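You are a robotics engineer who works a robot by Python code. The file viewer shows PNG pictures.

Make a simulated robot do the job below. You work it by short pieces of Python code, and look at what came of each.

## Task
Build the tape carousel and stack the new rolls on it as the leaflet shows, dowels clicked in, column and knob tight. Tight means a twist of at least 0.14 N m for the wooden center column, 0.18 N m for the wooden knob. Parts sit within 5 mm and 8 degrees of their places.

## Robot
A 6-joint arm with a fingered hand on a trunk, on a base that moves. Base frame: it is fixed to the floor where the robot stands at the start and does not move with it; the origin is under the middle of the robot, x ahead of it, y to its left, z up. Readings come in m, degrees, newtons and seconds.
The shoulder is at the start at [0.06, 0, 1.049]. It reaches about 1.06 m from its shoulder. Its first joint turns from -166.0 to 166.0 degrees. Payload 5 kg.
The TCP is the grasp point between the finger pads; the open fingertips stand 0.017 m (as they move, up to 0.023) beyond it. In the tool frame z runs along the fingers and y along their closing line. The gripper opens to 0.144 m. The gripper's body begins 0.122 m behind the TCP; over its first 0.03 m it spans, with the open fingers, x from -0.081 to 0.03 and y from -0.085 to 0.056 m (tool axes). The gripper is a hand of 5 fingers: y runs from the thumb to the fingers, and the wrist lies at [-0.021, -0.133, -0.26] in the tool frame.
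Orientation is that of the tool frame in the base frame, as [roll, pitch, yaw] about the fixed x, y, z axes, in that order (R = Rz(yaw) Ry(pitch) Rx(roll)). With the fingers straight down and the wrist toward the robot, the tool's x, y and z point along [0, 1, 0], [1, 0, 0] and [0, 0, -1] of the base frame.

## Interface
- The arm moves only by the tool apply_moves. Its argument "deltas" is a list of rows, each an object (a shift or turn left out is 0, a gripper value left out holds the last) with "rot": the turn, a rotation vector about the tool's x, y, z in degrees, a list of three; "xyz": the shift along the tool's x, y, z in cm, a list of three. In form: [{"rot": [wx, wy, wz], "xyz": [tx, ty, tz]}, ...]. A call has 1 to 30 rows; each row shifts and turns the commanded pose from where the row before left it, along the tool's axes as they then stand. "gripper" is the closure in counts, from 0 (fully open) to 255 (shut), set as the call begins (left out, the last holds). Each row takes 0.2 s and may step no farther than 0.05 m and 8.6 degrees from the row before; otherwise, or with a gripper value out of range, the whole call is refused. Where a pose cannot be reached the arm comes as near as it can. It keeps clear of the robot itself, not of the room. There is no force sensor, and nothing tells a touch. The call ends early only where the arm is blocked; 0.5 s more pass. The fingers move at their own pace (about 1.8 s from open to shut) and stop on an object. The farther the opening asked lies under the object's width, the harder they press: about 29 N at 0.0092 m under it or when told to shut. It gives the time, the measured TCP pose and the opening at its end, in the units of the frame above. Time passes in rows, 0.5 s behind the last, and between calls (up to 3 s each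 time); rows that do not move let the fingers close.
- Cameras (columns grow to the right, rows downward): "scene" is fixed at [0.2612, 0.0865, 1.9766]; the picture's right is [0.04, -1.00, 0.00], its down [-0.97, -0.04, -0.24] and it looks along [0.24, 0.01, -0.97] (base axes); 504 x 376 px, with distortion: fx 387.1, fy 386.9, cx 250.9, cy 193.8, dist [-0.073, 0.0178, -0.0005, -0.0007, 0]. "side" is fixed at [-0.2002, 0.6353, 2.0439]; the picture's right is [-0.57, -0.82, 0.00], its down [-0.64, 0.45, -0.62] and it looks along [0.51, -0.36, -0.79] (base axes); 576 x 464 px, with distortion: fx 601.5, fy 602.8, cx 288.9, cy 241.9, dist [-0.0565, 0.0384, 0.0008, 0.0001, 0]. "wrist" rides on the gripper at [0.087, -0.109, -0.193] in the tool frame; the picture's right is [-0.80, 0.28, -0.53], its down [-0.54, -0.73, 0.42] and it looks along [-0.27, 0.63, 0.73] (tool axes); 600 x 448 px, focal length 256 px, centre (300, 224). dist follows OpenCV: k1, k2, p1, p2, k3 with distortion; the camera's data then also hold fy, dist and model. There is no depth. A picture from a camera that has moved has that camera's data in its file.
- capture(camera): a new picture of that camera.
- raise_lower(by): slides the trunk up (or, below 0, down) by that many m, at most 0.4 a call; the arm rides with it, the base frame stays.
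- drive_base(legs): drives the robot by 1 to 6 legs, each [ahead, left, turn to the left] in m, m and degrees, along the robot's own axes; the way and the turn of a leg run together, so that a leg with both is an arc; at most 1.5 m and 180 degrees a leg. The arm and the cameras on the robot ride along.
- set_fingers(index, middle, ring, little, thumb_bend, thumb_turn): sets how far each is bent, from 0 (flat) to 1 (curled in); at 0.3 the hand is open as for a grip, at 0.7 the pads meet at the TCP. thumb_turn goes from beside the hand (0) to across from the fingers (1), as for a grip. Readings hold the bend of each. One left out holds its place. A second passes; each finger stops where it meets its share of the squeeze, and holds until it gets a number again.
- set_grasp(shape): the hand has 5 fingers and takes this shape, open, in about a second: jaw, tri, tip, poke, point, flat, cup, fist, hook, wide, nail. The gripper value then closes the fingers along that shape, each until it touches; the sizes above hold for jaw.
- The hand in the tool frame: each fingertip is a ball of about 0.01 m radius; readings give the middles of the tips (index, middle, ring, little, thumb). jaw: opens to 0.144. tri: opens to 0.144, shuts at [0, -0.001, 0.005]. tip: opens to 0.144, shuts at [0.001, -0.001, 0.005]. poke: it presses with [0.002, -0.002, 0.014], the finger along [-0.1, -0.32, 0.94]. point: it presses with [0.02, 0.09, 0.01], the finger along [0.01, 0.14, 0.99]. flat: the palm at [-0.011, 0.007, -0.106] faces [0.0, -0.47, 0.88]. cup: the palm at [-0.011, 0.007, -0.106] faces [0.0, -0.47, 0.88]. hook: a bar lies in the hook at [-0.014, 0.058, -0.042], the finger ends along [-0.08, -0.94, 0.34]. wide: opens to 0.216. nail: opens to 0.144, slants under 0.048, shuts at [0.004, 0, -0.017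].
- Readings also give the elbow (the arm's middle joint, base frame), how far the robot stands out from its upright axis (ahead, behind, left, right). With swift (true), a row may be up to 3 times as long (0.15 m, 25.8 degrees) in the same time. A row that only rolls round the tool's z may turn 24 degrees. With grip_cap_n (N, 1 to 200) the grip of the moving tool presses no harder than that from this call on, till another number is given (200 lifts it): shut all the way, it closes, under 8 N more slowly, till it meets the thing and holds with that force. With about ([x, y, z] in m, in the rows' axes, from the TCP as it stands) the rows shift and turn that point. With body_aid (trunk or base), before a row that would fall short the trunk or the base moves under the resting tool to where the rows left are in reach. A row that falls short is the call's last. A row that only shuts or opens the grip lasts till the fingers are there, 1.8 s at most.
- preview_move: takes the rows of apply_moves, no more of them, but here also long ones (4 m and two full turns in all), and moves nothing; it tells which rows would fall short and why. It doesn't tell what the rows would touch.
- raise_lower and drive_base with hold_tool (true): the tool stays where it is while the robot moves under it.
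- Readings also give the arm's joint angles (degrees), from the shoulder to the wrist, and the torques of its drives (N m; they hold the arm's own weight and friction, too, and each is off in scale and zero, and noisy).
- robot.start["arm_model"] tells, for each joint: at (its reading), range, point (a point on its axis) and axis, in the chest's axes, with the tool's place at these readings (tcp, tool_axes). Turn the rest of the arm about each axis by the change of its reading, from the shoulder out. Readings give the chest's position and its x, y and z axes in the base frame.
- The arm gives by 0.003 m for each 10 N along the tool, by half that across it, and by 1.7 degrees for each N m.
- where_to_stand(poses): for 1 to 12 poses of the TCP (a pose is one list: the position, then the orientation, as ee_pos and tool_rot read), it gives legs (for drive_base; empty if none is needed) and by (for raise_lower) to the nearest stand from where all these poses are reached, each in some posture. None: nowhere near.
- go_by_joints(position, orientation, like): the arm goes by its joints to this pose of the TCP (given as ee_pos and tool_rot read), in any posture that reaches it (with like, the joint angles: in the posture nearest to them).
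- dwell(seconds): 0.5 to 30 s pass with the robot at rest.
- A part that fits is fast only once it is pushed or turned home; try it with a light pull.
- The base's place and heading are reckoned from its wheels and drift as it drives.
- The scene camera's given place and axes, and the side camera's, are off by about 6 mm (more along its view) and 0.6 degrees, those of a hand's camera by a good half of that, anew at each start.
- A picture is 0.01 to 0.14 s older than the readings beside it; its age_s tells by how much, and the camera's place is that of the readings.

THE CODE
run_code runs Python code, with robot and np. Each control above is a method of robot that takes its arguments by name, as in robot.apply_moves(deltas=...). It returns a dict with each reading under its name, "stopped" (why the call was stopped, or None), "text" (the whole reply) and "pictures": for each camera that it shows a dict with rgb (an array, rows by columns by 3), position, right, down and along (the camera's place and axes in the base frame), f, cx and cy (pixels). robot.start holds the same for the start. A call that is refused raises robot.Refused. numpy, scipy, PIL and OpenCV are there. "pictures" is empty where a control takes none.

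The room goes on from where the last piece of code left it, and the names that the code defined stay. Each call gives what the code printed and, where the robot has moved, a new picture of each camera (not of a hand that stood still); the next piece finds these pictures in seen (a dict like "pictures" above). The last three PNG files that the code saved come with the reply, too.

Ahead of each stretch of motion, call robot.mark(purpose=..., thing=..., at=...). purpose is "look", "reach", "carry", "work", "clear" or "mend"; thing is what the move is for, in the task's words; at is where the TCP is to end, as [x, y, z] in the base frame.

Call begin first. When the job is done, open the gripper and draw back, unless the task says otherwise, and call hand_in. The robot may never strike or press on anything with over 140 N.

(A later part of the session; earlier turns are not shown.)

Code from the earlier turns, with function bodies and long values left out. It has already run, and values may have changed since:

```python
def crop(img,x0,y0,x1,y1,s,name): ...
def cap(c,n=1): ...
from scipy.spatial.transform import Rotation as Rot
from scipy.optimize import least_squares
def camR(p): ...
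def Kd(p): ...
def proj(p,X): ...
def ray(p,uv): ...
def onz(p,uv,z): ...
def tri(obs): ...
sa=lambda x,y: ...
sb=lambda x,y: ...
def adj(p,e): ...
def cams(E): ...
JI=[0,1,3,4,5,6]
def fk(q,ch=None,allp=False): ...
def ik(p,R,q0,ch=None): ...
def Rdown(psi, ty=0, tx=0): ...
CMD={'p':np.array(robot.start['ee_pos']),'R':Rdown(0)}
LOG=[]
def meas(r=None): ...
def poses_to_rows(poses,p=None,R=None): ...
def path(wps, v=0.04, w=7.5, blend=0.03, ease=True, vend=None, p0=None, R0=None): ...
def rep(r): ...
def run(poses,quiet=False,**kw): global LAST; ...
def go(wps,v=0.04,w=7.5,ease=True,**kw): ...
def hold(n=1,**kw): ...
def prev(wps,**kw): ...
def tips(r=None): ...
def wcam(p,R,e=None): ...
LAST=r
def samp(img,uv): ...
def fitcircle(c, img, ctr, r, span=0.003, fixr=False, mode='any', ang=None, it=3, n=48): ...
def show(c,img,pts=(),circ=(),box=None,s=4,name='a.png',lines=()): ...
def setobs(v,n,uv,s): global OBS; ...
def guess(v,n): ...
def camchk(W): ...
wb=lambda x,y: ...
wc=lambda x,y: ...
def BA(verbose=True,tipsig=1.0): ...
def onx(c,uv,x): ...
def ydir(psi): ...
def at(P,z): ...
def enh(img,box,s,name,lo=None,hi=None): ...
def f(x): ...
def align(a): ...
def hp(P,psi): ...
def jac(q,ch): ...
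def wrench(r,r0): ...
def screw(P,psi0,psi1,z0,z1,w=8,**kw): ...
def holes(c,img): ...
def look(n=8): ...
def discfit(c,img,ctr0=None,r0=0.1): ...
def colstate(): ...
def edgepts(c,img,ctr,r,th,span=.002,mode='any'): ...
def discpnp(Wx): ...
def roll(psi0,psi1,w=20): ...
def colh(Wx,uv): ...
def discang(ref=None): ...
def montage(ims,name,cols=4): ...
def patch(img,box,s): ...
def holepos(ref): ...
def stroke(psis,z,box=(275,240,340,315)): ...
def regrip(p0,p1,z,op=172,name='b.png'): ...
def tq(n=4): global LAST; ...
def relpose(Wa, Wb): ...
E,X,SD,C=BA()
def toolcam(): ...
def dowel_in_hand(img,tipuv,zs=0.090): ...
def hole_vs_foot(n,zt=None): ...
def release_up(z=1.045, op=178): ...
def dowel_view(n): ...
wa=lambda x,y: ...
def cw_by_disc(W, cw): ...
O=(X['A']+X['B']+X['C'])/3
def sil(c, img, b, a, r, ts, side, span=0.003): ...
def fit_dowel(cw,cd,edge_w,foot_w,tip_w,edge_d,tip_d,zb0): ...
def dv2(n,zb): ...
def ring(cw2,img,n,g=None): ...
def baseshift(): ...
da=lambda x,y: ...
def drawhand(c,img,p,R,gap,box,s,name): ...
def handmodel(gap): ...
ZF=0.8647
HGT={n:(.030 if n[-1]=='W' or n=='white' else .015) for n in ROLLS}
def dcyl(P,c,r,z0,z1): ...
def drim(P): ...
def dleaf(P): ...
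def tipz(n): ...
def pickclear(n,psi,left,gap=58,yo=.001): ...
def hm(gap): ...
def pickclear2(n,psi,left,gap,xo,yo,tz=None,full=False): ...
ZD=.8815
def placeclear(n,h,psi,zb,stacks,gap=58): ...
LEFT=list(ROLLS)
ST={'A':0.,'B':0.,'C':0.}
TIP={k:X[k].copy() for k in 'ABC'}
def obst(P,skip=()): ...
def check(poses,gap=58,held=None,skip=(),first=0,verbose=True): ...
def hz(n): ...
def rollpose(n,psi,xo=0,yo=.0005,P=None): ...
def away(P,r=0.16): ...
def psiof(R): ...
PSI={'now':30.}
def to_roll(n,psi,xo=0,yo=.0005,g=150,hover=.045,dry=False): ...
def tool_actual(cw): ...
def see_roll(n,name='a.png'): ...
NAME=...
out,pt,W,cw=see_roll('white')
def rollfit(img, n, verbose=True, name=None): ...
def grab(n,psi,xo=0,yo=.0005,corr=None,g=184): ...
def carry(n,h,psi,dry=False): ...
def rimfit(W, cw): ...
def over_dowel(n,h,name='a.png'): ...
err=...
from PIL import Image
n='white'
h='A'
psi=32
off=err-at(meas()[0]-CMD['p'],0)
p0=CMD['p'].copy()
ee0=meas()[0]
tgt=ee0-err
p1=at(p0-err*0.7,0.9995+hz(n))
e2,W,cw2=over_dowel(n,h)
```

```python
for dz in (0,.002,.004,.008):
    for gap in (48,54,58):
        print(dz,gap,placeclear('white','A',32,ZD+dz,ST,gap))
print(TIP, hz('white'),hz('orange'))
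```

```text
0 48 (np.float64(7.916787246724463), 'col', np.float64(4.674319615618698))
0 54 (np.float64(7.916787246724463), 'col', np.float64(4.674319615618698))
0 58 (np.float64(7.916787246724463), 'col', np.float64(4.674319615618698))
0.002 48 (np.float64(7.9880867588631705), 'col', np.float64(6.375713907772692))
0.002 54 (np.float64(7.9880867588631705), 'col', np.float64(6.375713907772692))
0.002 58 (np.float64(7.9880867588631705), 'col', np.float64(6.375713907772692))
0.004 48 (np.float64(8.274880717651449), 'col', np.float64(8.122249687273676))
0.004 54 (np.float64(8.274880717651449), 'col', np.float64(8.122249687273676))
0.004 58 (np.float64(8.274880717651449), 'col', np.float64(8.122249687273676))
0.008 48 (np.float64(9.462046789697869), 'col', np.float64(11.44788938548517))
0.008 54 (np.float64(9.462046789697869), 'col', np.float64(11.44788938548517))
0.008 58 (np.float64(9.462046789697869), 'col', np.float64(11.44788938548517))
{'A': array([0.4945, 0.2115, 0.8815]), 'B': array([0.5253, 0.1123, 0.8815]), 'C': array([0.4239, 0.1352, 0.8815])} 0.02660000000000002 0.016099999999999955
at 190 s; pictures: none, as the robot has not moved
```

```python
def thread(n,h,pxy,dz=.002,first=None):
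    psi=PSI['now']; R=Rdown(psi); zs=ZD+ST[h]+dz+hz(n); wp=[]
    z0=CMD['p'][2]-hz(n)
    if z0>1.004: wp.append((at(pxy,.9995+hz(n)),R,.012))
    else: wp.append((at(pxy,CMD['p'][2]-.002),R,.003))
    zin=max(.982+hz(n),zs)
    wp.append((at(pxy,zin),R,.007))
    if zs<zin-.012: wp.append((at(pxy,zs+.008),R,.02))
    if zs<zin: wp.append((at(pxy,zs),R,.006))
    r0=LAST; go(wp); T=np.array(LAST['fingertips'])*1000; print('tips',T[[0,1,4]].tolist(),'before',(np.array(r0['fingertips'])*1000)[[0,1,4]].tolist())
    return r0
def release(n,h,g=155):
    robot.mark(purpose='clear',thing=NAME[n],at=at(CMD['p'],1.04).tolist()); hold(1,gripper=g); ST[h]+=HGT[n]
r0=thread('white','A',[0.4938,0.2108],dz=.002)
W=cap('wrist',6); cw=adj(W,E[2]); ci,x,res=rollfit(W['rgb'],'white')
crop(W['rgb'],100,120,400,420,3.5,'a.png')
```

```text
t 192.7 pos [0.4939 0.212  0.9105] err mm [0.1 1.2 0.4] deg [ 0.05 -0.08  0.  ] gap 0.0433 stop None
tips [[13.700000000000001, 31.099999999999998, 6.4], [-13.100000000000001, 30.700000000000003, 6.4], [0.9, -33.0, 4.4]] before [[13.700000000000001, 31.099999999999998, 6.4], [-12.4, 31.4, 5.5], [0.9, -33.0, 4.4]]
roll in hand: core fit [ 0.1 -0.4 -3.4] 0.37 full [-0.2  0.  -3.5] tilt [-0.1  0. ] r 12.78 cost 70.9
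at 193 s; pictures: scene, wrist, side, a.png
```

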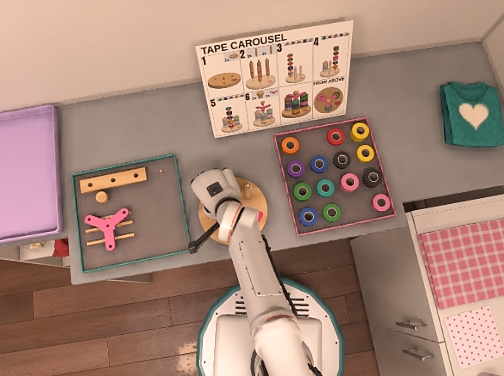

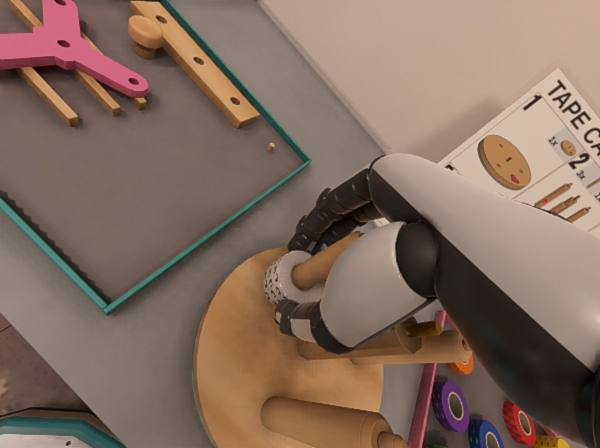

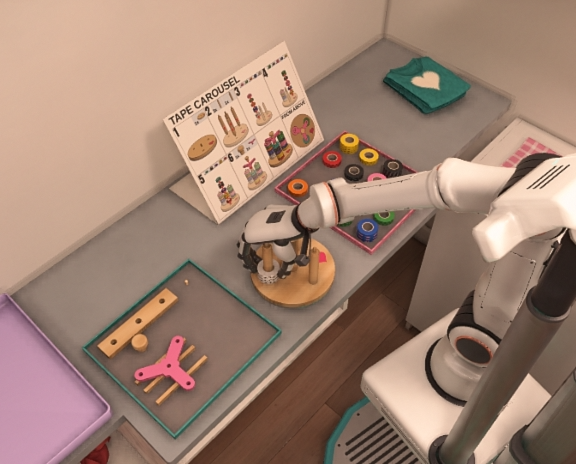

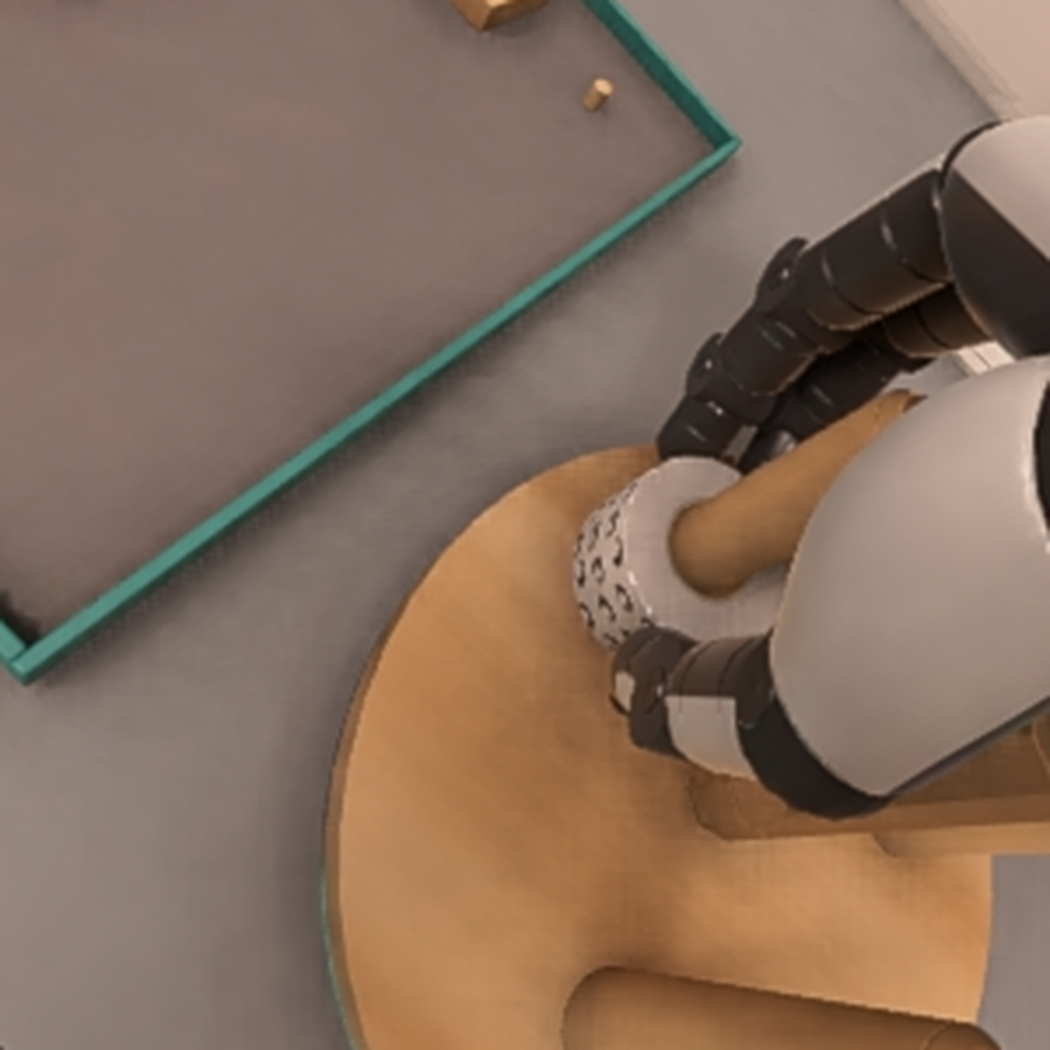

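```python
def best_pick(n,psis,gaps=(54,58),top=8):
    res=[]; left=[m for m in LEFT if m!=n]
    for psi in psis:
        b=None
        for gap in gaps:
            mx=(gap-48)/2-1
            for xo in (-.004,-.002,0,.002,.004):
                for yo in (-.002,-.001,0,.0005,.001,.002,.003):
                    own=pickclear2(n,psi,[n],gap,xo,yo,full=True)[n]
                    c,k=pickclear2(n,psi,left,gap,xo,yo)
                    sc=min(c,own+1.0)-abs(xo)*150
                    if b is None or sc>b[0]: b=(round(sc,1),psi,gap,xo,yo,round(c,1),k,own)
        res.append(b)
    for b in sorted(res,reverse=True)[:top]: print(b)
best_pick('blueW',range(-60,100,4))
```

```text
(np.float64(5.3), -32, 58, 0, 0.0005, np.float64(5.3), 'greenW', np.float64(4.7))
(np.float64(4.4), -36, 58, -0.002, 0, np.float64(4.7), 'rim', np.float64(4.5))
(np.float64(3.8), -28, 58, 0.002, 0.001, np.float64(4.1), 'greenW', np.float64(3.7))
(np.float64(3.2), -40, 58, -0.004, -0.001, np.float64(3.8), 'rim', np.float64(3.7))
(np.float64(3.0), 56, 58, 0, 0.003, np.float64(3.0), 'greenW', np.float64(2.3))
(np.float64(2.7), 60, 54, 0.002, 0.0005, np.float64(3.0), 'rim', np.float64(2.2))
(np.float64(2.6), -24, 58, 0.004, 0.002, np.float64(3.2), 'greenW', np.float64(2.2))
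(np.float64(2.6), -44, 54, -0.004, 0, np.float64(3.7), 'rim', np.float64(2.2))
at 193 s; pictures: none, as the robot has not moved
```

```python
release('white','A',155)
to_roll('blueW',-32,0,.0005)
out,pt,W,cw=see_roll('blueW')
```

```text
t 194.2 pos [0.4939 0.2121 0.9109] err mm [0.1 1.3 0.8] deg [ 0.05 -0.08  0.  ] gap 0.0566 stop None
clear [('col', (8.6, 0)), ('A', (9.0, 0)), ('B', (14.5, 7)), ('disc', (16.6, 0))] rows 15
t 197.6 pos [ 0.4697 -0.0645  0.9384] err mm [0.3 0.2 2.1] deg [0.24 0.2  0.  ] gap 0.0584 stop None
seen {'purple': [0.7, 0.3], 'blueN': [0.6, -0.3], 'greenW': [0.4, 0.1], 'blueW': [-0.0, 0.1], 'greenN': [0.2, -0.2]} hand-cmd [0.9 1.2 2.4]
a.png origin 170 200 scale 5
at 198 s; pictures: scene, wrist, side, a.png
```

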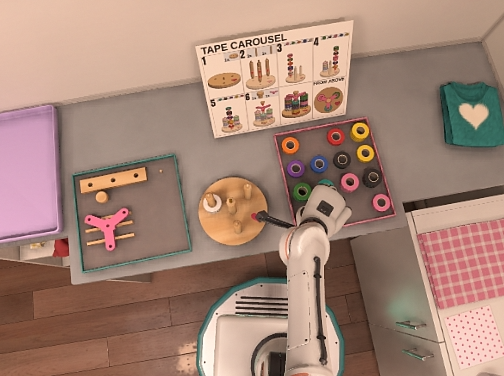

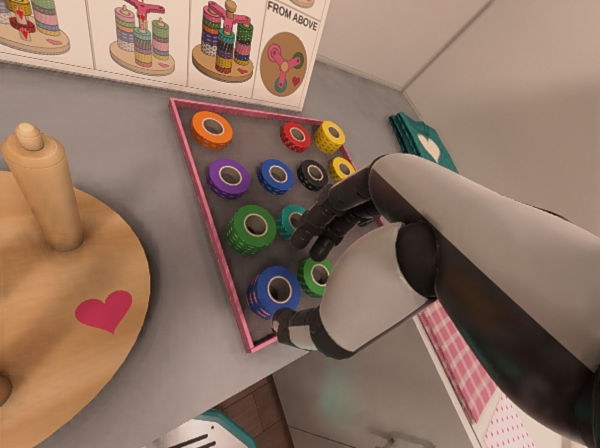

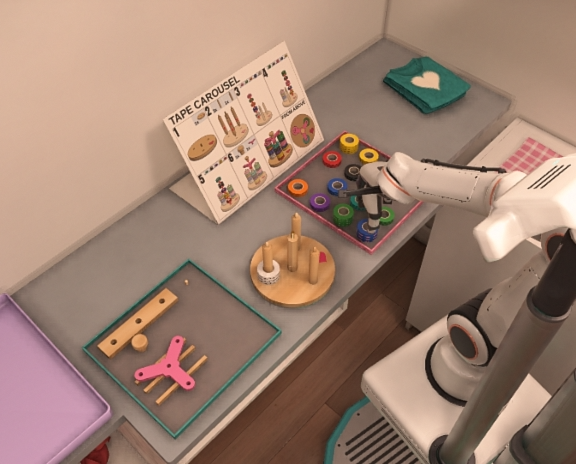

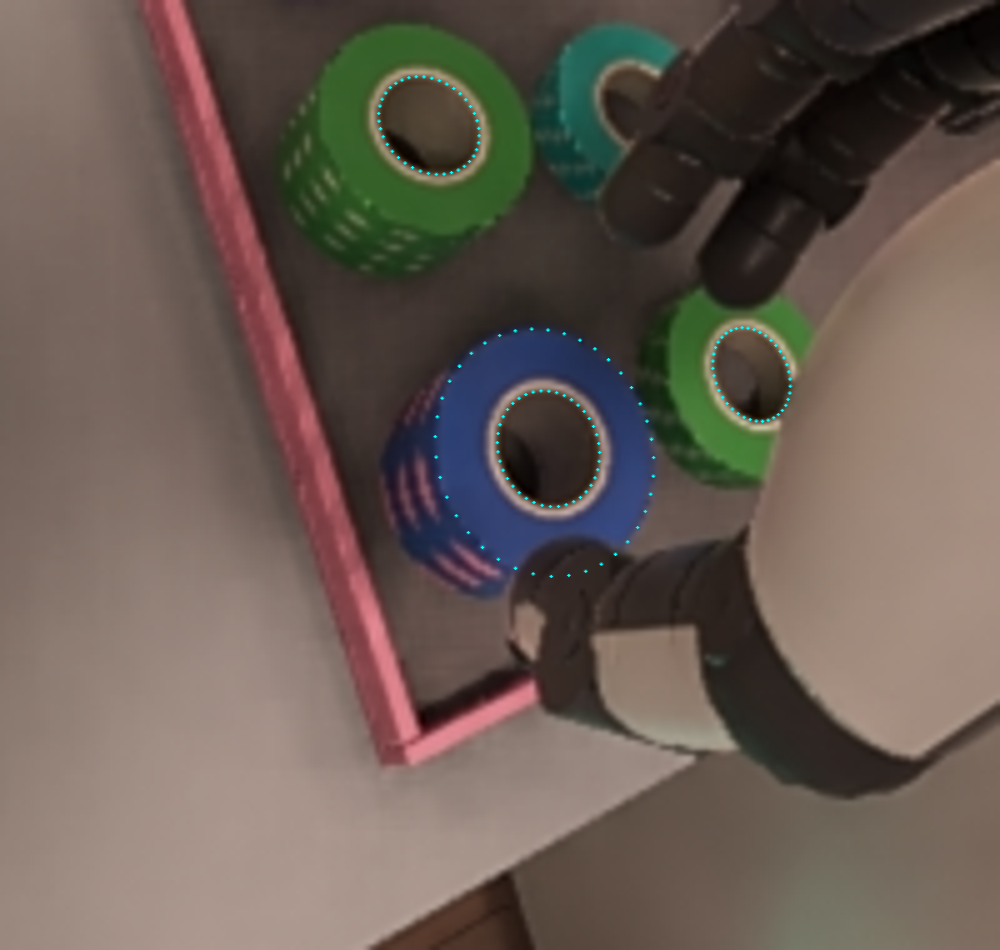

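```python
def corr_of(n,out,pt):
    e=meas()[0]-CMD['p']; return at((out.get(n,X[n])-X[n])-(pt-CMD['p'])+0.5*e,0)
def aim(n,h,err):
    # where the command should stand for the roll to be on the dowel's axis (the arm's own sticking error goes as it moves)
    e=meas()[0]-CMD['p']; return (CMD['p']-(err-e))[:2]-np.array([.0003,.0005])
c=corr_of('blueW',out,pt); print(c)
if grab('blueW',-32,0,.0005,corr=c):
    carry('blueW','A',32)
    err,W,cw2=over_dowel('blueW','A'); print('aim',aim('blueW','A',err),CMD['p'])
```

```text
[-0.0008 -0.001   0.    ]
t 198.9 pos [ 0.4688 -0.0654  0.8925] err mm [0.2 0.2 1.2] deg [0.11 0.17 0.3 ] gap 0.0584 stop None
open tips [[13.4, 39.199999999999996, 5.4], [-13.5, 38.699999999999996, 6.0], [-0.1, -41.9, 3.7]]
t 200.2 pos [ 0.4687 -0.0654  0.8926] err mm [0.1 0.2 1.3] deg [0.05 0.08 0.2 ] gap 0.0443 stop None
shut tips [[11.2, 31.0, 4.7], [-11.799999999999999, 29.3, 5.1000000000000005], [0.1, -33.099999999999994, 3.6]]
clear [('A', (9.7, 13)), ('col', (13.2, 11)), ('B', (24.5, 9)), ('C', (39.3, 9))] rows 14
t 203.5 pos [0.4959 0.2111 1.0447] err mm [ 1.8 -0.1  1.1] deg [ 0.12  0.19 -0.2 ] gap 0.0427 stop None
rim [1.1 0.1 0. ] 100.78 0.08 arc 190
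roll in hand: core fit [ 1.6  0.  -3.4] 0.34 full [ 1.9 -0.1 -3.2] tilt [-0.5  0.2] r 12.57 cost 31.5
hand-cmd [ 1.5  1.  -0.4] ee-cmd [ 1.8 -0.1  1.1] roll-dowel [0.1 2.3 0. ]
a.png origin 100 160 scale 4
aim [0.4955 0.2083] [0.4941 0.2112 1.0436]
at 204 s; pictures: scene, wrist, side, a.png
```

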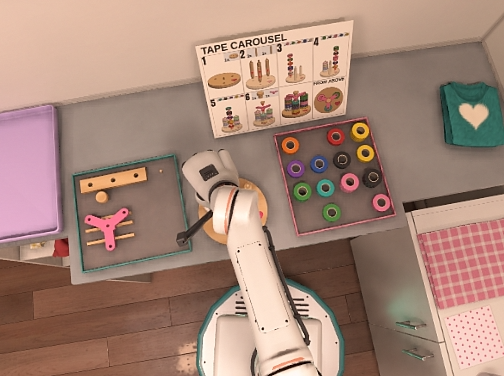

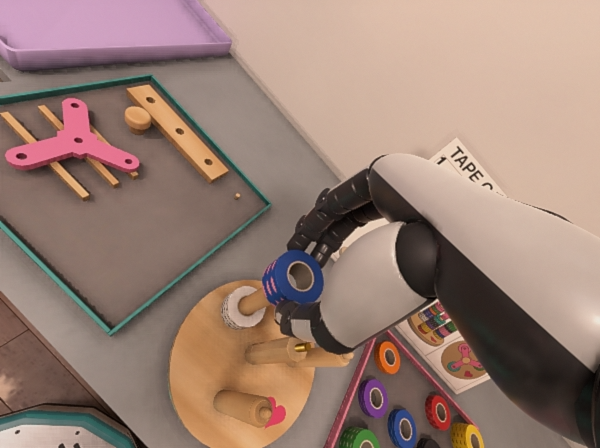

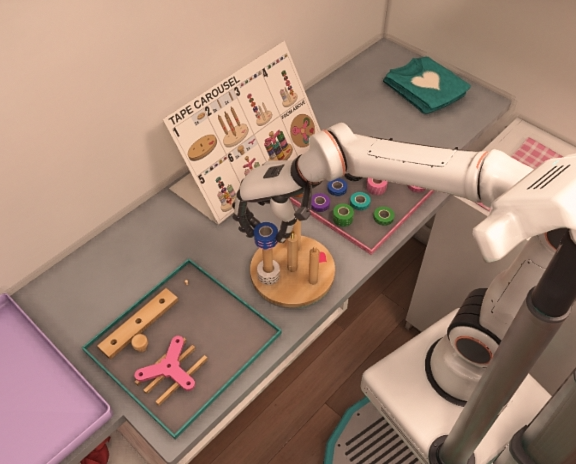

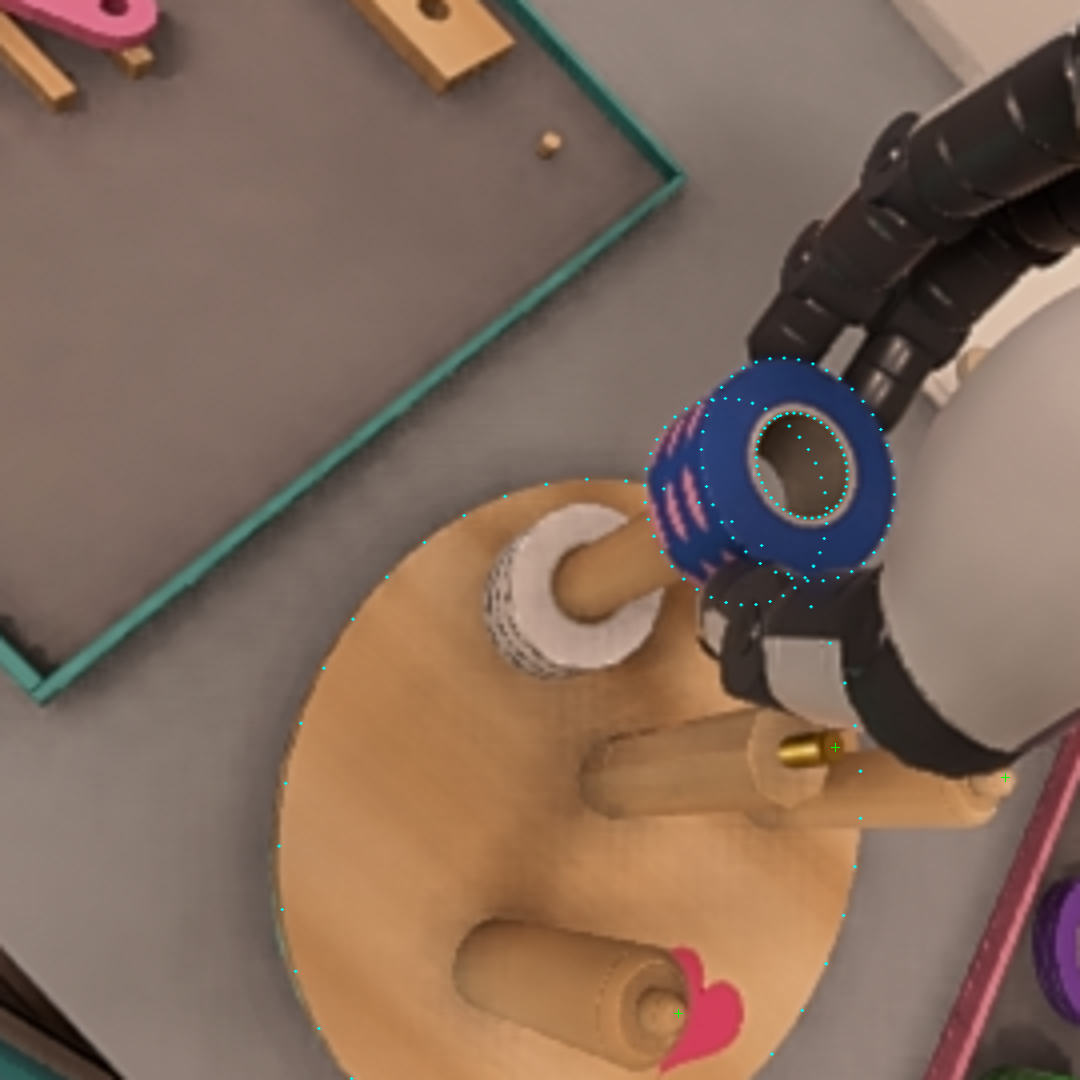

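```python
r0=thread('blueW','A',[0.4952,0.2087],dz=.0015)
best_pick('orange',range(-180,180,4),top=14)
```

```text
t 206.2 pos [0.4976 0.2096 0.941 ] err mm [2.4 0.9 1.4] deg [ 0.05 -0.08 -0.2 ] gap 0.042 stop None
tips [[12.200000000000001, 30.900000000000002, 6.6], [-13.2, 29.1, 5.3], [-0.3, -33.5, 4.6]] before [[13.2, 30.599999999999998, 5.1000000000000005], [-12.5, 30.099999999999998, 5.1000000000000005], [-0.3, -33.5, 4.6]]
(np.float64(2.0), -124, 54, 0, -0.001, np.float64(2.0), 'rim', np.float64(1.4))
(np.float64(1.6), -120, 54, -0.004, -0.001, np.float64(2.2), 'rim', np.float64(1.7))
(np.float64(1.5), -128, 54, 0, -0.002, np.float64(1.5), 'purple', np.float64(0.5))
(np.float64(0.9), -116, 54, -0.004, -0.002, np.float64(1.5), 'rim', np.float64(0.7))
(np.float64(-0.2), -36, 54, 0.004, 0, np.float64(0.4), 'rim', np.float64(2.2))
(np.float64(-0.2), -40, 54, 0.004, -0.002, np.float64(0.4), 'rim', np.float64(0.7))
(np.float64(-0.3), -32, 54, 0.004, 0.003, np.float64(0.7), 'rim', np.float64(-0.7))
(np.float64(-0.3), -132, 54, -0.002, -0.002, np.float64(-0.0), 'rim', np.float64(0.5))
(np.float64(-0.6), -112, 54, -0.004, -0.002, np.float64(0.0), 'rim', np.float64(0.7))
(np.float64(-1.1), 156, 54, -0.004, 0.003, np.float64(-0.5), 'purple', np.float64(-0.7))
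(np.float64(-1.1), -28, 54, 0.004, 0.003, np.float64(-0.5), 'rim', np.float64(-0.7))
(np.float64(-1.5), 160, 54, -0.002, 0.002, np.float64(-1.2), 'purple', np.float64(0.8))
(np.float64(-1.5), -44, 54, 0.004, -0.002, np.float64(-0.9), 'rim', np.float64(0.7))
(np.float64(-1.7), -136, 54, 0, 0.0005, np.float64(-1.7), 'rim', np.float64(2.8))
at 206 s; pictures: scene, wrist, side
```

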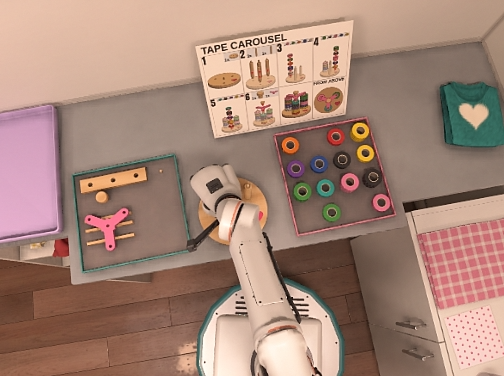

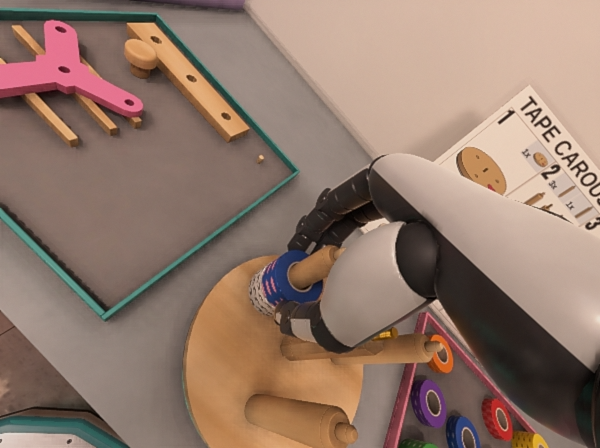

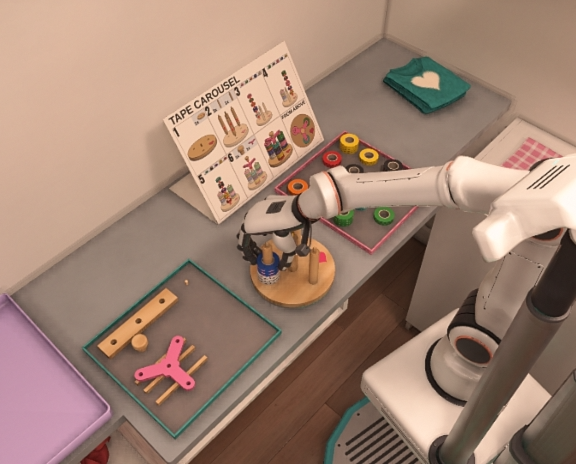

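```python
for i in range(len(LOG)-16,len(LOG)):
    l=LOG[i]; p,R=meas(l); d=np.r_[p-l['cp'],Rot.from_matrix(R@l['cR'].T).as_rotvec()]
    J=jac(l['joint angles'],np.array(l['chest position']))
    dq=np.degrees(np.linalg.solve(J,d))
    print(l['time_s'],'err',np.round(d[:3]*1000,1),'dq',np.round(dq,2),'move',np.round((np.array(l['joint angles'])-LOG[i-1]['joint angles'])[JI],1),'chest',np.round(np.array(l['chest position'])*1000-[0,0,1048],1),l['chest axes'][2],l['robot x, y, heading'])
```

```text
173.7 err [2.2 1.3 2.7] dq [-0.1   0.12 -0.47 -0.23  0.18  0.53] move [ 0.5  0.7  1.6  4.6 -2.4 -3.3] chest [0.2 0.3 1. ] [0.0003, 0.0005, 1.0] [0.0036, -0.0018, 0.1]
175.0 err [ 2.8  1.5 10.8] dq [-0.17 -0.62 -0.9  -1.38  0.94  1.38] move [-0.1  0.8  0.8  2.1 -1.9 -1.3] chest [-1.   0.3  1.2] [-0.0004, 0.0004, 1.0] [0.0036, -0.0018, 0.1]
176.5 err [1.2 1.5 0. ] dq [-0.12  0.17 -0.11  0.3  -0.19  0.07] move [ 0.1 -0.3 -0.2 -0.8  0.9  0.3] chest [0.5 0.6 0.5] [0.0007, 0.0007, 1.0] [0.0036, -0.0018, 0.1]
177.8 err [0.4 0.4 1.6] dq [ 0.02 -0.19  0.03  0.17 -0.08  0.25] move [ 0.1  0.   0.1  0.2 -0.2 -0.1] chest [0.2 0.5 0.6] [0.0005, 0.0006, 1.0] [0.0036, -0.0018, 0.1]
181.6 err [-0.7  1.5  1.3] dq [-0.12 -0.3   0.19 -0.05 -0.05  0.56] move [ 44.1  26.6 -25.6  -8.9  51.  -84. ] chest [0.  0.  0.3] [0.0008, -0.0004, 1.0] [0.0036, -0.0018, 0.1]
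182.9 err [-1.   1.2  1.6] dq [-0.11 -0.36  0.21 -0.11 -0.12  0.86] move [ 0.1  3.4  2.3  3.3 -5.4 -1.8] chest [ 0.1 -0.1  0.3] [0.0008, -0.0004, 1.0] [0.0036, -0.0018, 0.1]
184.2 err [-1.   1.   1.7] dq [-0.06 -0.32  0.17 -0.11  0.02  0.53] move [ 0.   0.   0.   0.  -0.1 -0.1] chest [0.1 0.  0.3] [0.0008, -0.0004, 1.0] [0.0036, -0.0018, 0.1]
188.2 err [0.5 3.5 1. ] dq [-0.45  0.39 -0.55 -0.56  0.33  0.73] move [-60.2 -34.5  17.  -15.4 -38.4 113.6] chest [1.1 0.9 0. ] [0.0004, 0.0008, 1.0] [0.0036, -0.0018, 0.1]
190.2 err [ 0.6 -0.3  0.5] dq [ 0.1  -0.01 -0.03  0.17 -0.04 -0.2 ] move [ 0.6  0.4  2.4  2.5 -3.4 -1.4] chest [1.1 0.9 0. ] [0.0004, 0.0007, 1.0] [0.0036, -0.0018, 0.1]
192.7 err [0.1 1.2 0.4] dq [-0.16 -0.01 -0.02 -0.09 -0.13  0.28] move [ -0.4   9.    9.1  19.3 -20.   -9.8] chest [1.2 0.9 0. ] [0.0005, 0.0008, 1.0] [0.0036, -0.0018, 0.1]
194.2 err [0.1 1.3 0.8] dq [-0.18 -0.05 -0.05 -0.24 -0.07  0.42] move [0.  0.  0.  0.  0.  0.1] chest [1.2 0.9 0. ] [0.0005, 0.0008, 1.0] [0.0036, -0.0018, 0.1]
197.6 err [0.3 0.2 2.1] dq [ 0.18 -0.05 -0.4   1.16  0.41 -1.43] move [ 22.9 -14.4   8.6 -69.7  14.8  91.4] chest [1.  0.4 0. ] [0.0003, 0.0003, 1.0] [0.0036, -0.0018, 0.1]
198.9 err [0.2 0.2 1.2] dq [ 0.17 -0.09 -0.21  1.32 -0.02 -1.67] move [  0.1   5.1   3.4 -11.1  -7.1  15.8] chest [1.  0.4 0. ] [0.0003, 0.0003, 1.0] [0.0036, -0.0018, 0.1]
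200.2 err [0.1 0.2 1.3] dq [ 0.08 -0.15 -0.14  0.93  0.05 -1.2 ] move [ 0.  -0.1  0.  -0.1  0.   0.1] chest [1.  0.4 0. ] [0.0003, 0.0003, 1.0] [0.0036, -0.0018, 0.1]
203.5 err [ 1.8 -0.1  1.1] dq [ 0.18  0.3  -0.45  0.04  0.34 -0.05] move [-22.9   0.  -23.4  59.5  15.5 -96.6] chest [1.1 0.9 0. ] [0.0004, 0.0008, 1.0] [0.0036, -0.0018, 0.1]
206.2 err [2.4 0.9 1.4] dq [-0.06  0.21 -0.39 -0.45  0.    0.65] move [  0.3   6.6   9.4  14.2 -18.2  -5.9] chest [1.2 0.9 0. ] [0.0005, 0.0008, 1.0] [0.0036, -0.0018, 0.1]
at 206 s; pictures: none, as the robot has not moved
```

```python
n='orange'
for psi in (-124,-36,40,50,59,70,80):
    for th in (.0115,.014,.016,.018,.020):
        b=None
        for gap in (54,58,64):
            for xo in (-.004,-.002,0,.002,.004):
                for yo in np.arange(-.008,.0081,.001):
                    d=pickclear2(n,psi,LEFT,gap,xo,yo,tz=ZF+th,full=True); k=min(d,key=d.get); sc=d[k]-abs(xo)*100
                    if b is None or sc>b[0]: b=(round(sc,1),gap,xo,round(yo,4),k,d[n],d['rim'],d['purple'])
        print(psi,th,b)
for psi in (-124,-36,59):
    p=rollpose(n,psi); R=Rdown(psi)
    Pc=p+np.array([[.087,-.109,-.193],[-.021,-.133,-.26],[-.021,-.08,-.19]])@R.T
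    print(psi,Pc,dleaf(Pc),ik(p,R,[0,20,0,100,0,60,-psi]))
```

```text
-124 0.0115 (np.float64(1.6), 64, 0, np.float64(-0.005), 'rim', np.float64(2.4), np.float64(1.6), np.float64(3.1))
-124 0.014 (np.float64(2.5), 58, 0, np.float64(-0.002), 'orange', np.float64(2.5), np.float64(3.2), np.float64(4.6))
-124 0.016 (np.float64(3.5), 58, 0, np.float64(-0.001), 'rim', np.float64(3.5), np.float64(3.5), np.float64(5.4))
-124 0.018 (np.float64(4.1), 58, 0, np.float64(0.0), 'rim', np.float64(4.9), np.float64(4.1), np.float64(6.4))
-124 0.02 (np.float64(5.4), 58, 0, np.float64(0.0), 'rim', np.float64(5.5), np.float64(5.4), np.float64(7.3))
-36 0.0115 (np.float64(0.0), 54, 0.004, np.float64(0.0), 'rim', np.float64(2.2), np.float64(0.4), np.float64(17.3))
-36 0.014 (np.float64(1.4), 54, 0.004, np.float64(0.0), 'rim', np.float64(2.2), np.float64(1.8), np.float64(18.0))
-36 0.016 (np.float64(1.8), 54, 0.004, np.float64(0.0), 'orange', np.float64(2.2), np.float64(3.1), np.float64(18.4))
-36 0.018 (np.float64(2.7), 54, 0.002, np.float64(0.0), 'rim', np.float64(3.0), np.float64(2.9), np.float64(20.8))
-36 0.02 (np.float64(4.0), 58, 0.004, np.float64(0.0), 'rim', np.float64(4.9), np.float64(4.4), np.float64(19.2))
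40 0.0115 (np.float64(-2.8), 58, 0, np.float64(0.008), 'rim', np.float64(-2.3), np.float64(-2.8), np.float64(1.1))
40 0.014 (np.float64(-1.4), 54, 0, np.float64(0.005), 'rim', np.float64(-1.4), np.float64(-1.4), np.float64(4.1))
40 0.016 (np.float64(-1.0), 54, 0, np.float64(0.004), 'rim', np.float64(-0.5), np.float64(-1.0), np.float64(5.4))
40 0.018 (np.float64(0.0), 54, -0.004, np.float64(0.002), 'rim', np.float64(0.6), np.float64(0.4), np.float64(4.6))
40 0.02 (np.float64(1.4), 54, 0, np.float64(0.003), 'orange', np.float64(1.4), np.float64(1.6), np.float64(7.9))
50 0.0115 (np.float64(-2.3), 54, 0, np.float64(0.006), 'orange', np.float64(-2.3), np.float64(-1.9), np.float64(10.1))
50 0.014 (np.float64(-1.2), 54, 0, np.float64(0.004), 'rim', np.float64(-0.5), np.float64(-1.2), np.float64(11.5))
50 0.016 (np.float64(-0.5), 54, 0, np.float64(0.004), 'orange', np.float64(-0.5), np.float64(-0.1), np.float64(12.2))
50 0.018 (np.float64(0.6), 54, 0, np.float64(0.003), 'rim', np.float64(0.8), np.float64(0.6), np.float64(13.2))
50 0.02 (np.float64(1.8), 54, 0, np.float64(0.002), 'rim', np.float64(2.3), np.float64(1.8), np.float64(14.3))
59 0.0115 (np.float64(-3.1), 54, 0.002, np.float64(0.005), 'rim', np.float64(-2.1), np.float64(-2.9), np.float64(19.9))
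59 0.014 (np.float64(-2.1), 54, 0.002, np.float64(0.004), 'rim', np.float64(-1.1), np.float64(-1.9), np.float64(20.6))
59 0.016 (np.float64(-1.3), 54, 0.002, np.float64(0.004), 'orange', np.float64(-1.1), np.float64(-0.7), np.float64(21.0))
59 0.018 (np.float64(0.0), 54, 0.002, np.float64(0.003), 'rim', np.float64(0.2), np.float64(0.2), np.float64(21.6))
59 0.02 (np.float64(1.3), 54, 0.002, np.float64(0.002), 'rim', np.float64(1.7), np.float64(1.5), np.float64(22.3))
70 0.0115 (np.float64(-4.0), 54, 0.004, np.float64(0.006), 'orange', np.float64(-3.6), np.float64(-3.5), np.float64(31.3))
70 0.014 (np.float64(-3.0), 54, 0.004, np.float64(0.005), 'orange', np.float64(-2.6), np.float64(-2.3), np.float64(31.4))
70 0.016 (np.float64(-2.1), 54, 0.004, np.float64(0.004), 'rim', np.float64(-1.7), np.float64(-1.7), np.float64(31.6))
70 0.018 (np.float64(-0.7), 64, 0, np.float64(-0.006), 'rim', np.float64(2.0), np.float64(-0.7), np.float64(28.0))
70 0.02 (np.float64(1.0), 64, 0, np.float64(-0.006), 'rim', np.float64(2.7), np.float64(1.0), np.float64(28.4))
80 0.0115 (np.float64(-4.3), 54, 0, np.float64(0.008), 'rim', np.float64(-4.2), np.float64(-4.3), np.float64(36.0))
80 0.014 (np.float64(-3.3), 54, 0, np.float64(0.007), 'rim', np.float64(-3.3), np.float64(-3.3), np.float64(35.8))
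80 0.016 (np.float64(-2.5), 54, 0, np.float64(0.006), 'rim', np.float64(-2.3), np.float64(-2.5), np.float64(35.6))
80 0.018 (np.float64(-1.3), 54, 0, np.float64(0.005), 'rim', np.float64(-1.0), np.float64(-1.3), np.float64(35.5))
80 0.02 (np.float64(0.3), 54, 0, np.float64(0.004), 'rim', np.float64(0.6), np.float64(0.3), np.float64(35.5))
-124 [[0.8249 0.0313 1.0738]
 [0.7488 0.1116 1.1408]
 [0.7191 0.0676 1.0708]] [0.0526 0.1348 0.1321] (array([ -9.1932,  50.5285,   0.    ,  59.3848, -66.6186, 119.1772,  95.9178]), np.float64(4.238958396925222e-14))
-36 [[0.6541 0.1239 1.0738]
 [0.5712 0.0506 1.1408]
 [0.6141 0.0195 1.0708]] [0.1768 0.2949 0.2293] (array([ -5.6081,  21.4801,   0.    , 106.732 , -58.3544,  37.1869,  69.887 ]), np.float64(1.591590807506298e-14))
59 [[ 0.5606 -0.0599  1.0738]
 [ 0.6408 -0.1361  1.1408]
 [ 0.6681 -0.0907  1.0708]] [0.2911 0.2738 0.206 ] (array([  13.2992,   33.2411,    0.    ,   88.5198,   27.0997,   64.2734, -115.1891]), np.float64(2.711063781007454e-14))
at 206 s; pictures: none, as the robot has not moved
```

```python
res=[]
for psi in np.arange(-130,-114,2):
    for gap in (56,58,60):
        for xo in (-.002,-.001,0,.001,.002):
            for yo in np.arange(-.005,.0011,.0005):
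                d=pickclear2('orange',psi,LEFT,gap,xo,yo,tz=ZF+.0125,full=True); k=min(d,key=d.get)
                res.append((float(d[k]),int(psi),gap,xo,round(float(yo),4),float(d['orange']),float(d['rim']),float(d['purple'])))
for r in sorted(res,reverse=True)[:8]: print(r)
S2=dict(ST); S2['A']=.06
for psi in (-180,-170,-165,-160,-150,-140,-124,-100,-60,-20,0,20,32,45):
    p=at(X['A'],1.017+hz('orange')); q,e=ik(p,Rdown(psi),[-20,20,0,100,0,60,-psi*.8])
    print(psi,np.round(placeclear('orange','A',psi,ZD+.061,S2,58)[0],1),placeclear('orange','A',psi,ZD+.061,S2,58)[1],np.round(q),round(e,3))
```

```text
(2.5, -122, 60, -0.002, -0.003, 2.5, 2.5, 7.3)
(2.5, -124, 60, -0.001, -0.003, 2.5, 2.5, 4.7)
(2.5, -124, 58, -0.001, -0.002, 2.5, 2.5, 5.0)
(2.4, -122, 58, -0.002, -0.002, 2.5, 2.4, 7.5)
(2.4, -122, 56, -0.002, -0.001, 2.5, 2.4, 7.8)
(2.4, -124, 56, -0.001, -0.001, 2.5, 2.4, 5.4)
(2.3, -126, 58, 0, -0.002, 2.5, 2.3, 2.6)
(2.2, -122, 60, -0.002, -0.0025, 3.0, 2.2, 7.3)
-180 29.6 col [-22.  29.   0.  74. -45. 147. 144.] 0.0
-170 22.6 col [-24.  29.   0.  73. -53. 151. 133.] 0.0
-165 19.1 col [-26.  29.   0.  72. -57. 153. 127.] 0.0
-160 15.6 col [-27.  29.   0.  72. -61. 154. 122.] 0.0
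-150 8.3 col [-29.  29.   0.  73. -66. 154. 114.] 0.0
-140 -0.2 col [-31.  28.   0.  75. -69. 151. 107.] 0.0
-124 -15.2 col [-34.  25.   0.  79. -70. 143. 101.] 0.0
-100 -15.0 col [-38.  19.   0.  87. -70. 128.  94.] 0.0
-60 -5.8 col [-42.   5.   0. 105. -66.  97.  82.] 0.0
-20 -5.7 col [-38.  -9.   0. 120. -56.  64.  60.] 0.0
0 3.1 col [-32. -13.   0. 124. -42.  47.  38.] 0.0
20 18.1 col [-25. -14.   0. 125. -15.  38.  -2.] 0.0
32 18.4 col [-20. -13.   0. 124.   3.  39. -30.] 0.0
45 6.7 col [-16. -11.   0. 122.  16.  45. -58.] 0.0
at 206 s; pictures: none, as the robot has not moved
```

```python
release('blueW','A',155)
to_roll('orange',-123,-.001,-.002,hover=.035)
out,pt,W,cw=see_roll('orange')
```

```text
t 207.7 pos [0.4971 0.2093 0.9414] err mm [1.9 0.6 1.8] deg [ 0.14 -0.03 -0.2 ] gap 0.0576 stop None
clear [('col', (10.3, 7)), ('A', (17.2, 0)), ('B', (19.0, 12)), ('orange', (24.4, 24))] rows 25
t 213.4 pos [ 0.691  -0.0133  0.9147] err mm [-0.3 -0.2 -1.1] deg [-0.06  0.28 -0.2 ] gap 0.0599 stop None
seen {'orange': [-0.6, 1.0], 'red': [-0.1, 1.5], 'purple': [-0.3, 0.8]} hand-cmd [ 0.7  0.5 -1.5]
a.png origin 170 200 scale 5
at 213 s; pictures: scene, wrist, side, a.png
```

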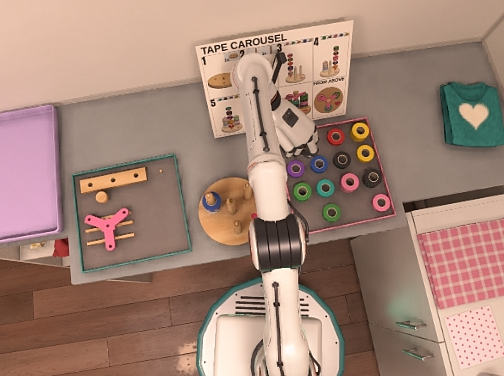

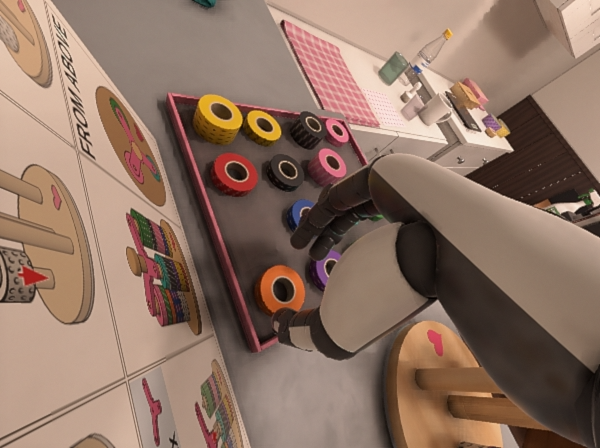

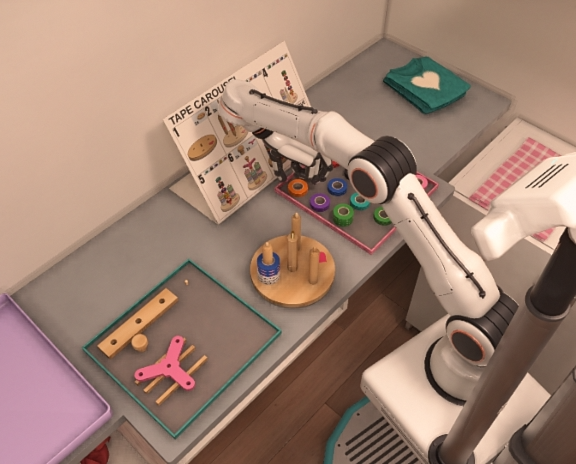

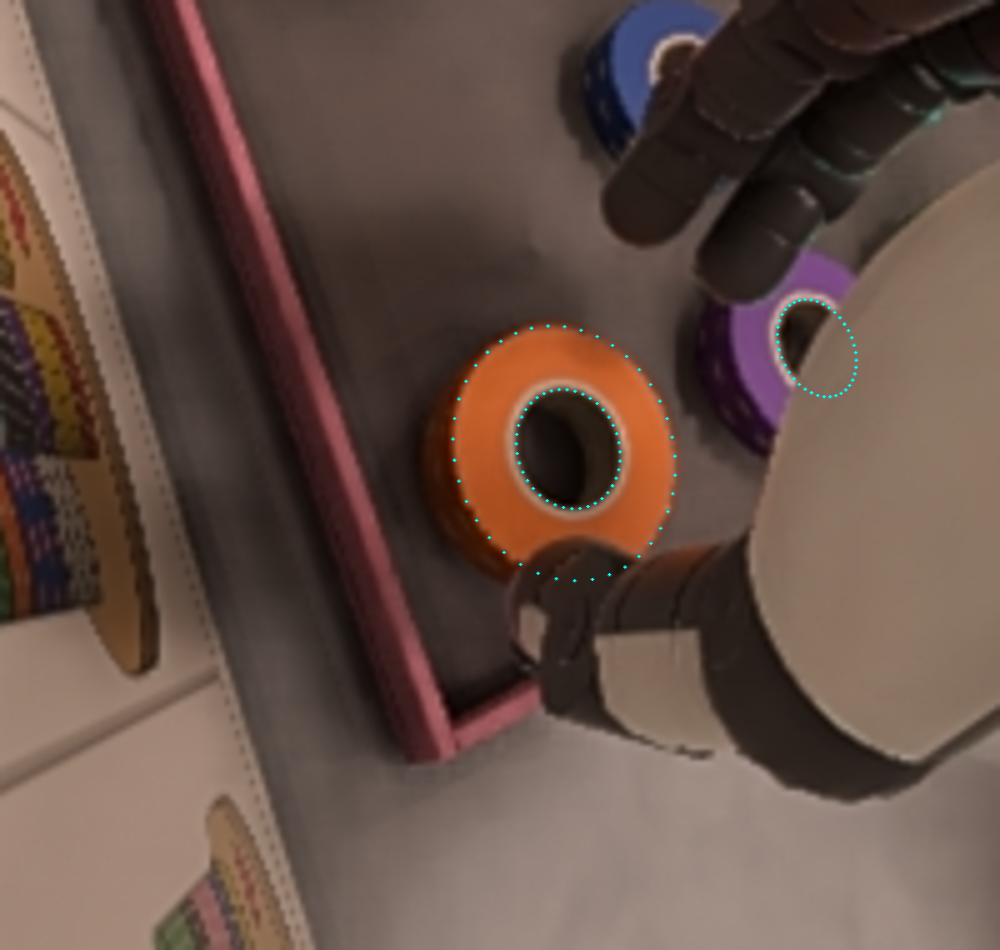

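```python
sh=out['orange']-X['orange']
pp=rollpose('orange',-123,-.001,-.002)+sh; R=Rdown(-123)
T=np.array(LAST['fingertips'])
_=show(cw,W['rgb'],lines=[(X['p1']+sh,X['p2']+sh),(X['p1']+sh,X['p4']+sh)],circ=[(at(pp+R@T[i],X['p1'][2]),.0095) for i in (0,1,4)]+[(at(out['orange'],X['p1'][2]),.026)],box=(210,240,350,370),s=7,name='a.png')
print(T[[0,1,4]])
```

```text
a.png origin 210 240 scale 7
[[ 0.0131  0.0396  0.0051]
 [-0.0124  0.0394  0.0042]
 [ 0.0002 -0.0414  0.0039]]
at 213 s; pictures: a.png
```

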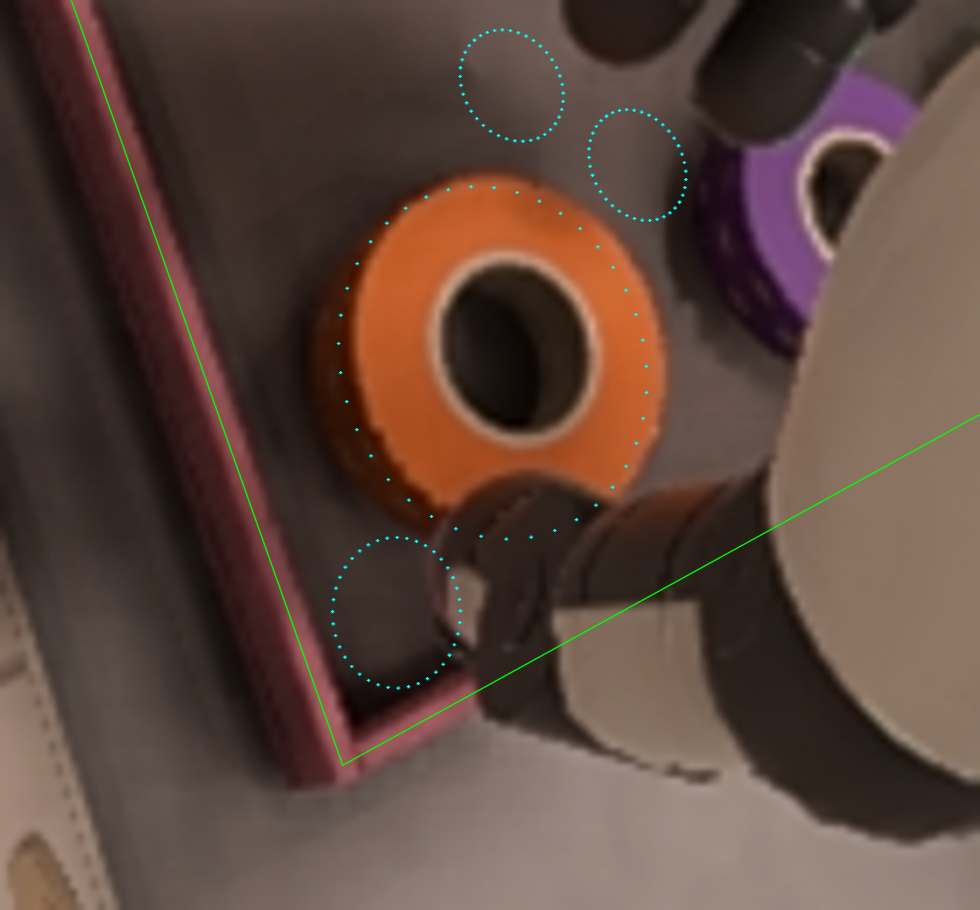

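```python
def grab(n,psi,xo=0,yo=.0005,corr=None,g=184,dz=0):
    p=rollpose(n,psi,xo,yo)+(0 if corr is None else at(corr,0))+[0,0,dz]
    T0=np.array(LAST['fingertips'])*1000
    go([(p+[0,0,.014],Rdown(psi),.015),(p,Rdown(psi),.007)])
    T=np.array(LAST['fingertips'])*1000; print('open tips',np.round(T[[0,1,4]],1).tolist(),'change',np.round(T-T0,1)[[0,1,4]].tolist())
    if LAST['ee_pos'][2]-p[2]>.0042 or (T-T0)[[0,1,4],2].min()<-2.5: print('HELD UP'); return False
    hold(1,gripper=g); T=np.array(LAST['fingertips'])*1000; print('shut tips',np.round(T[[0,1,4]],1).tolist()); return True
c=corr_of('orange',out,pt); print(c)
if grab('orange',-123,-.001,-.0025,corr=c,dz=.0018):
    W=cap('wrist',8); ci,x,res=rollfit(W['rgb'],'orange'); crop(W['rgb'],200,200,380,380,5,'a.png')
    carry('orange','A',28,dry=True)
```

```text
[-0.0014  0.0004  0.    ]
t 215.0 pos [ 0.6893 -0.0127  0.885 ] err mm [-0.3  0.4  2.4] deg [ 0.03  0.22 -0.2 ] gap 0.0599 stop None
open tips [[13.1, 39.6, 5.1], [-12.4, 39.4, 4.2], [0.2, -41.4, 3.9]] change [[0.0, 0.0, 0.0], [0.0, 0.0, 0.0], [0.0, 0.0, 0.0]]
t 216.3 pos [ 0.6899 -0.0119  0.8829] err mm [0.3 1.2 0.3] deg [-0.06  0.28 -0.2 ] gap 0.0443 stop None
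shut tips [[11.9, 29.0, 4.9], [-11.6, 30.0, 4.2], [1.3, -33.2, 2.9]]
roll in hand: core fit [-0.9  0.2  1.1] 0.23 full [-0.4 -0.3  0.2] tilt [ 0.5 -1.4] r 12.47 cost 28.9
clear [('A', (9.7, 23)), ('col', (18.2, 18)), ('B', (20.8, 15)), ('purple', (42.1, 3))] rows 24
at 216 s; pictures: scene, wrist, side, a.png
```

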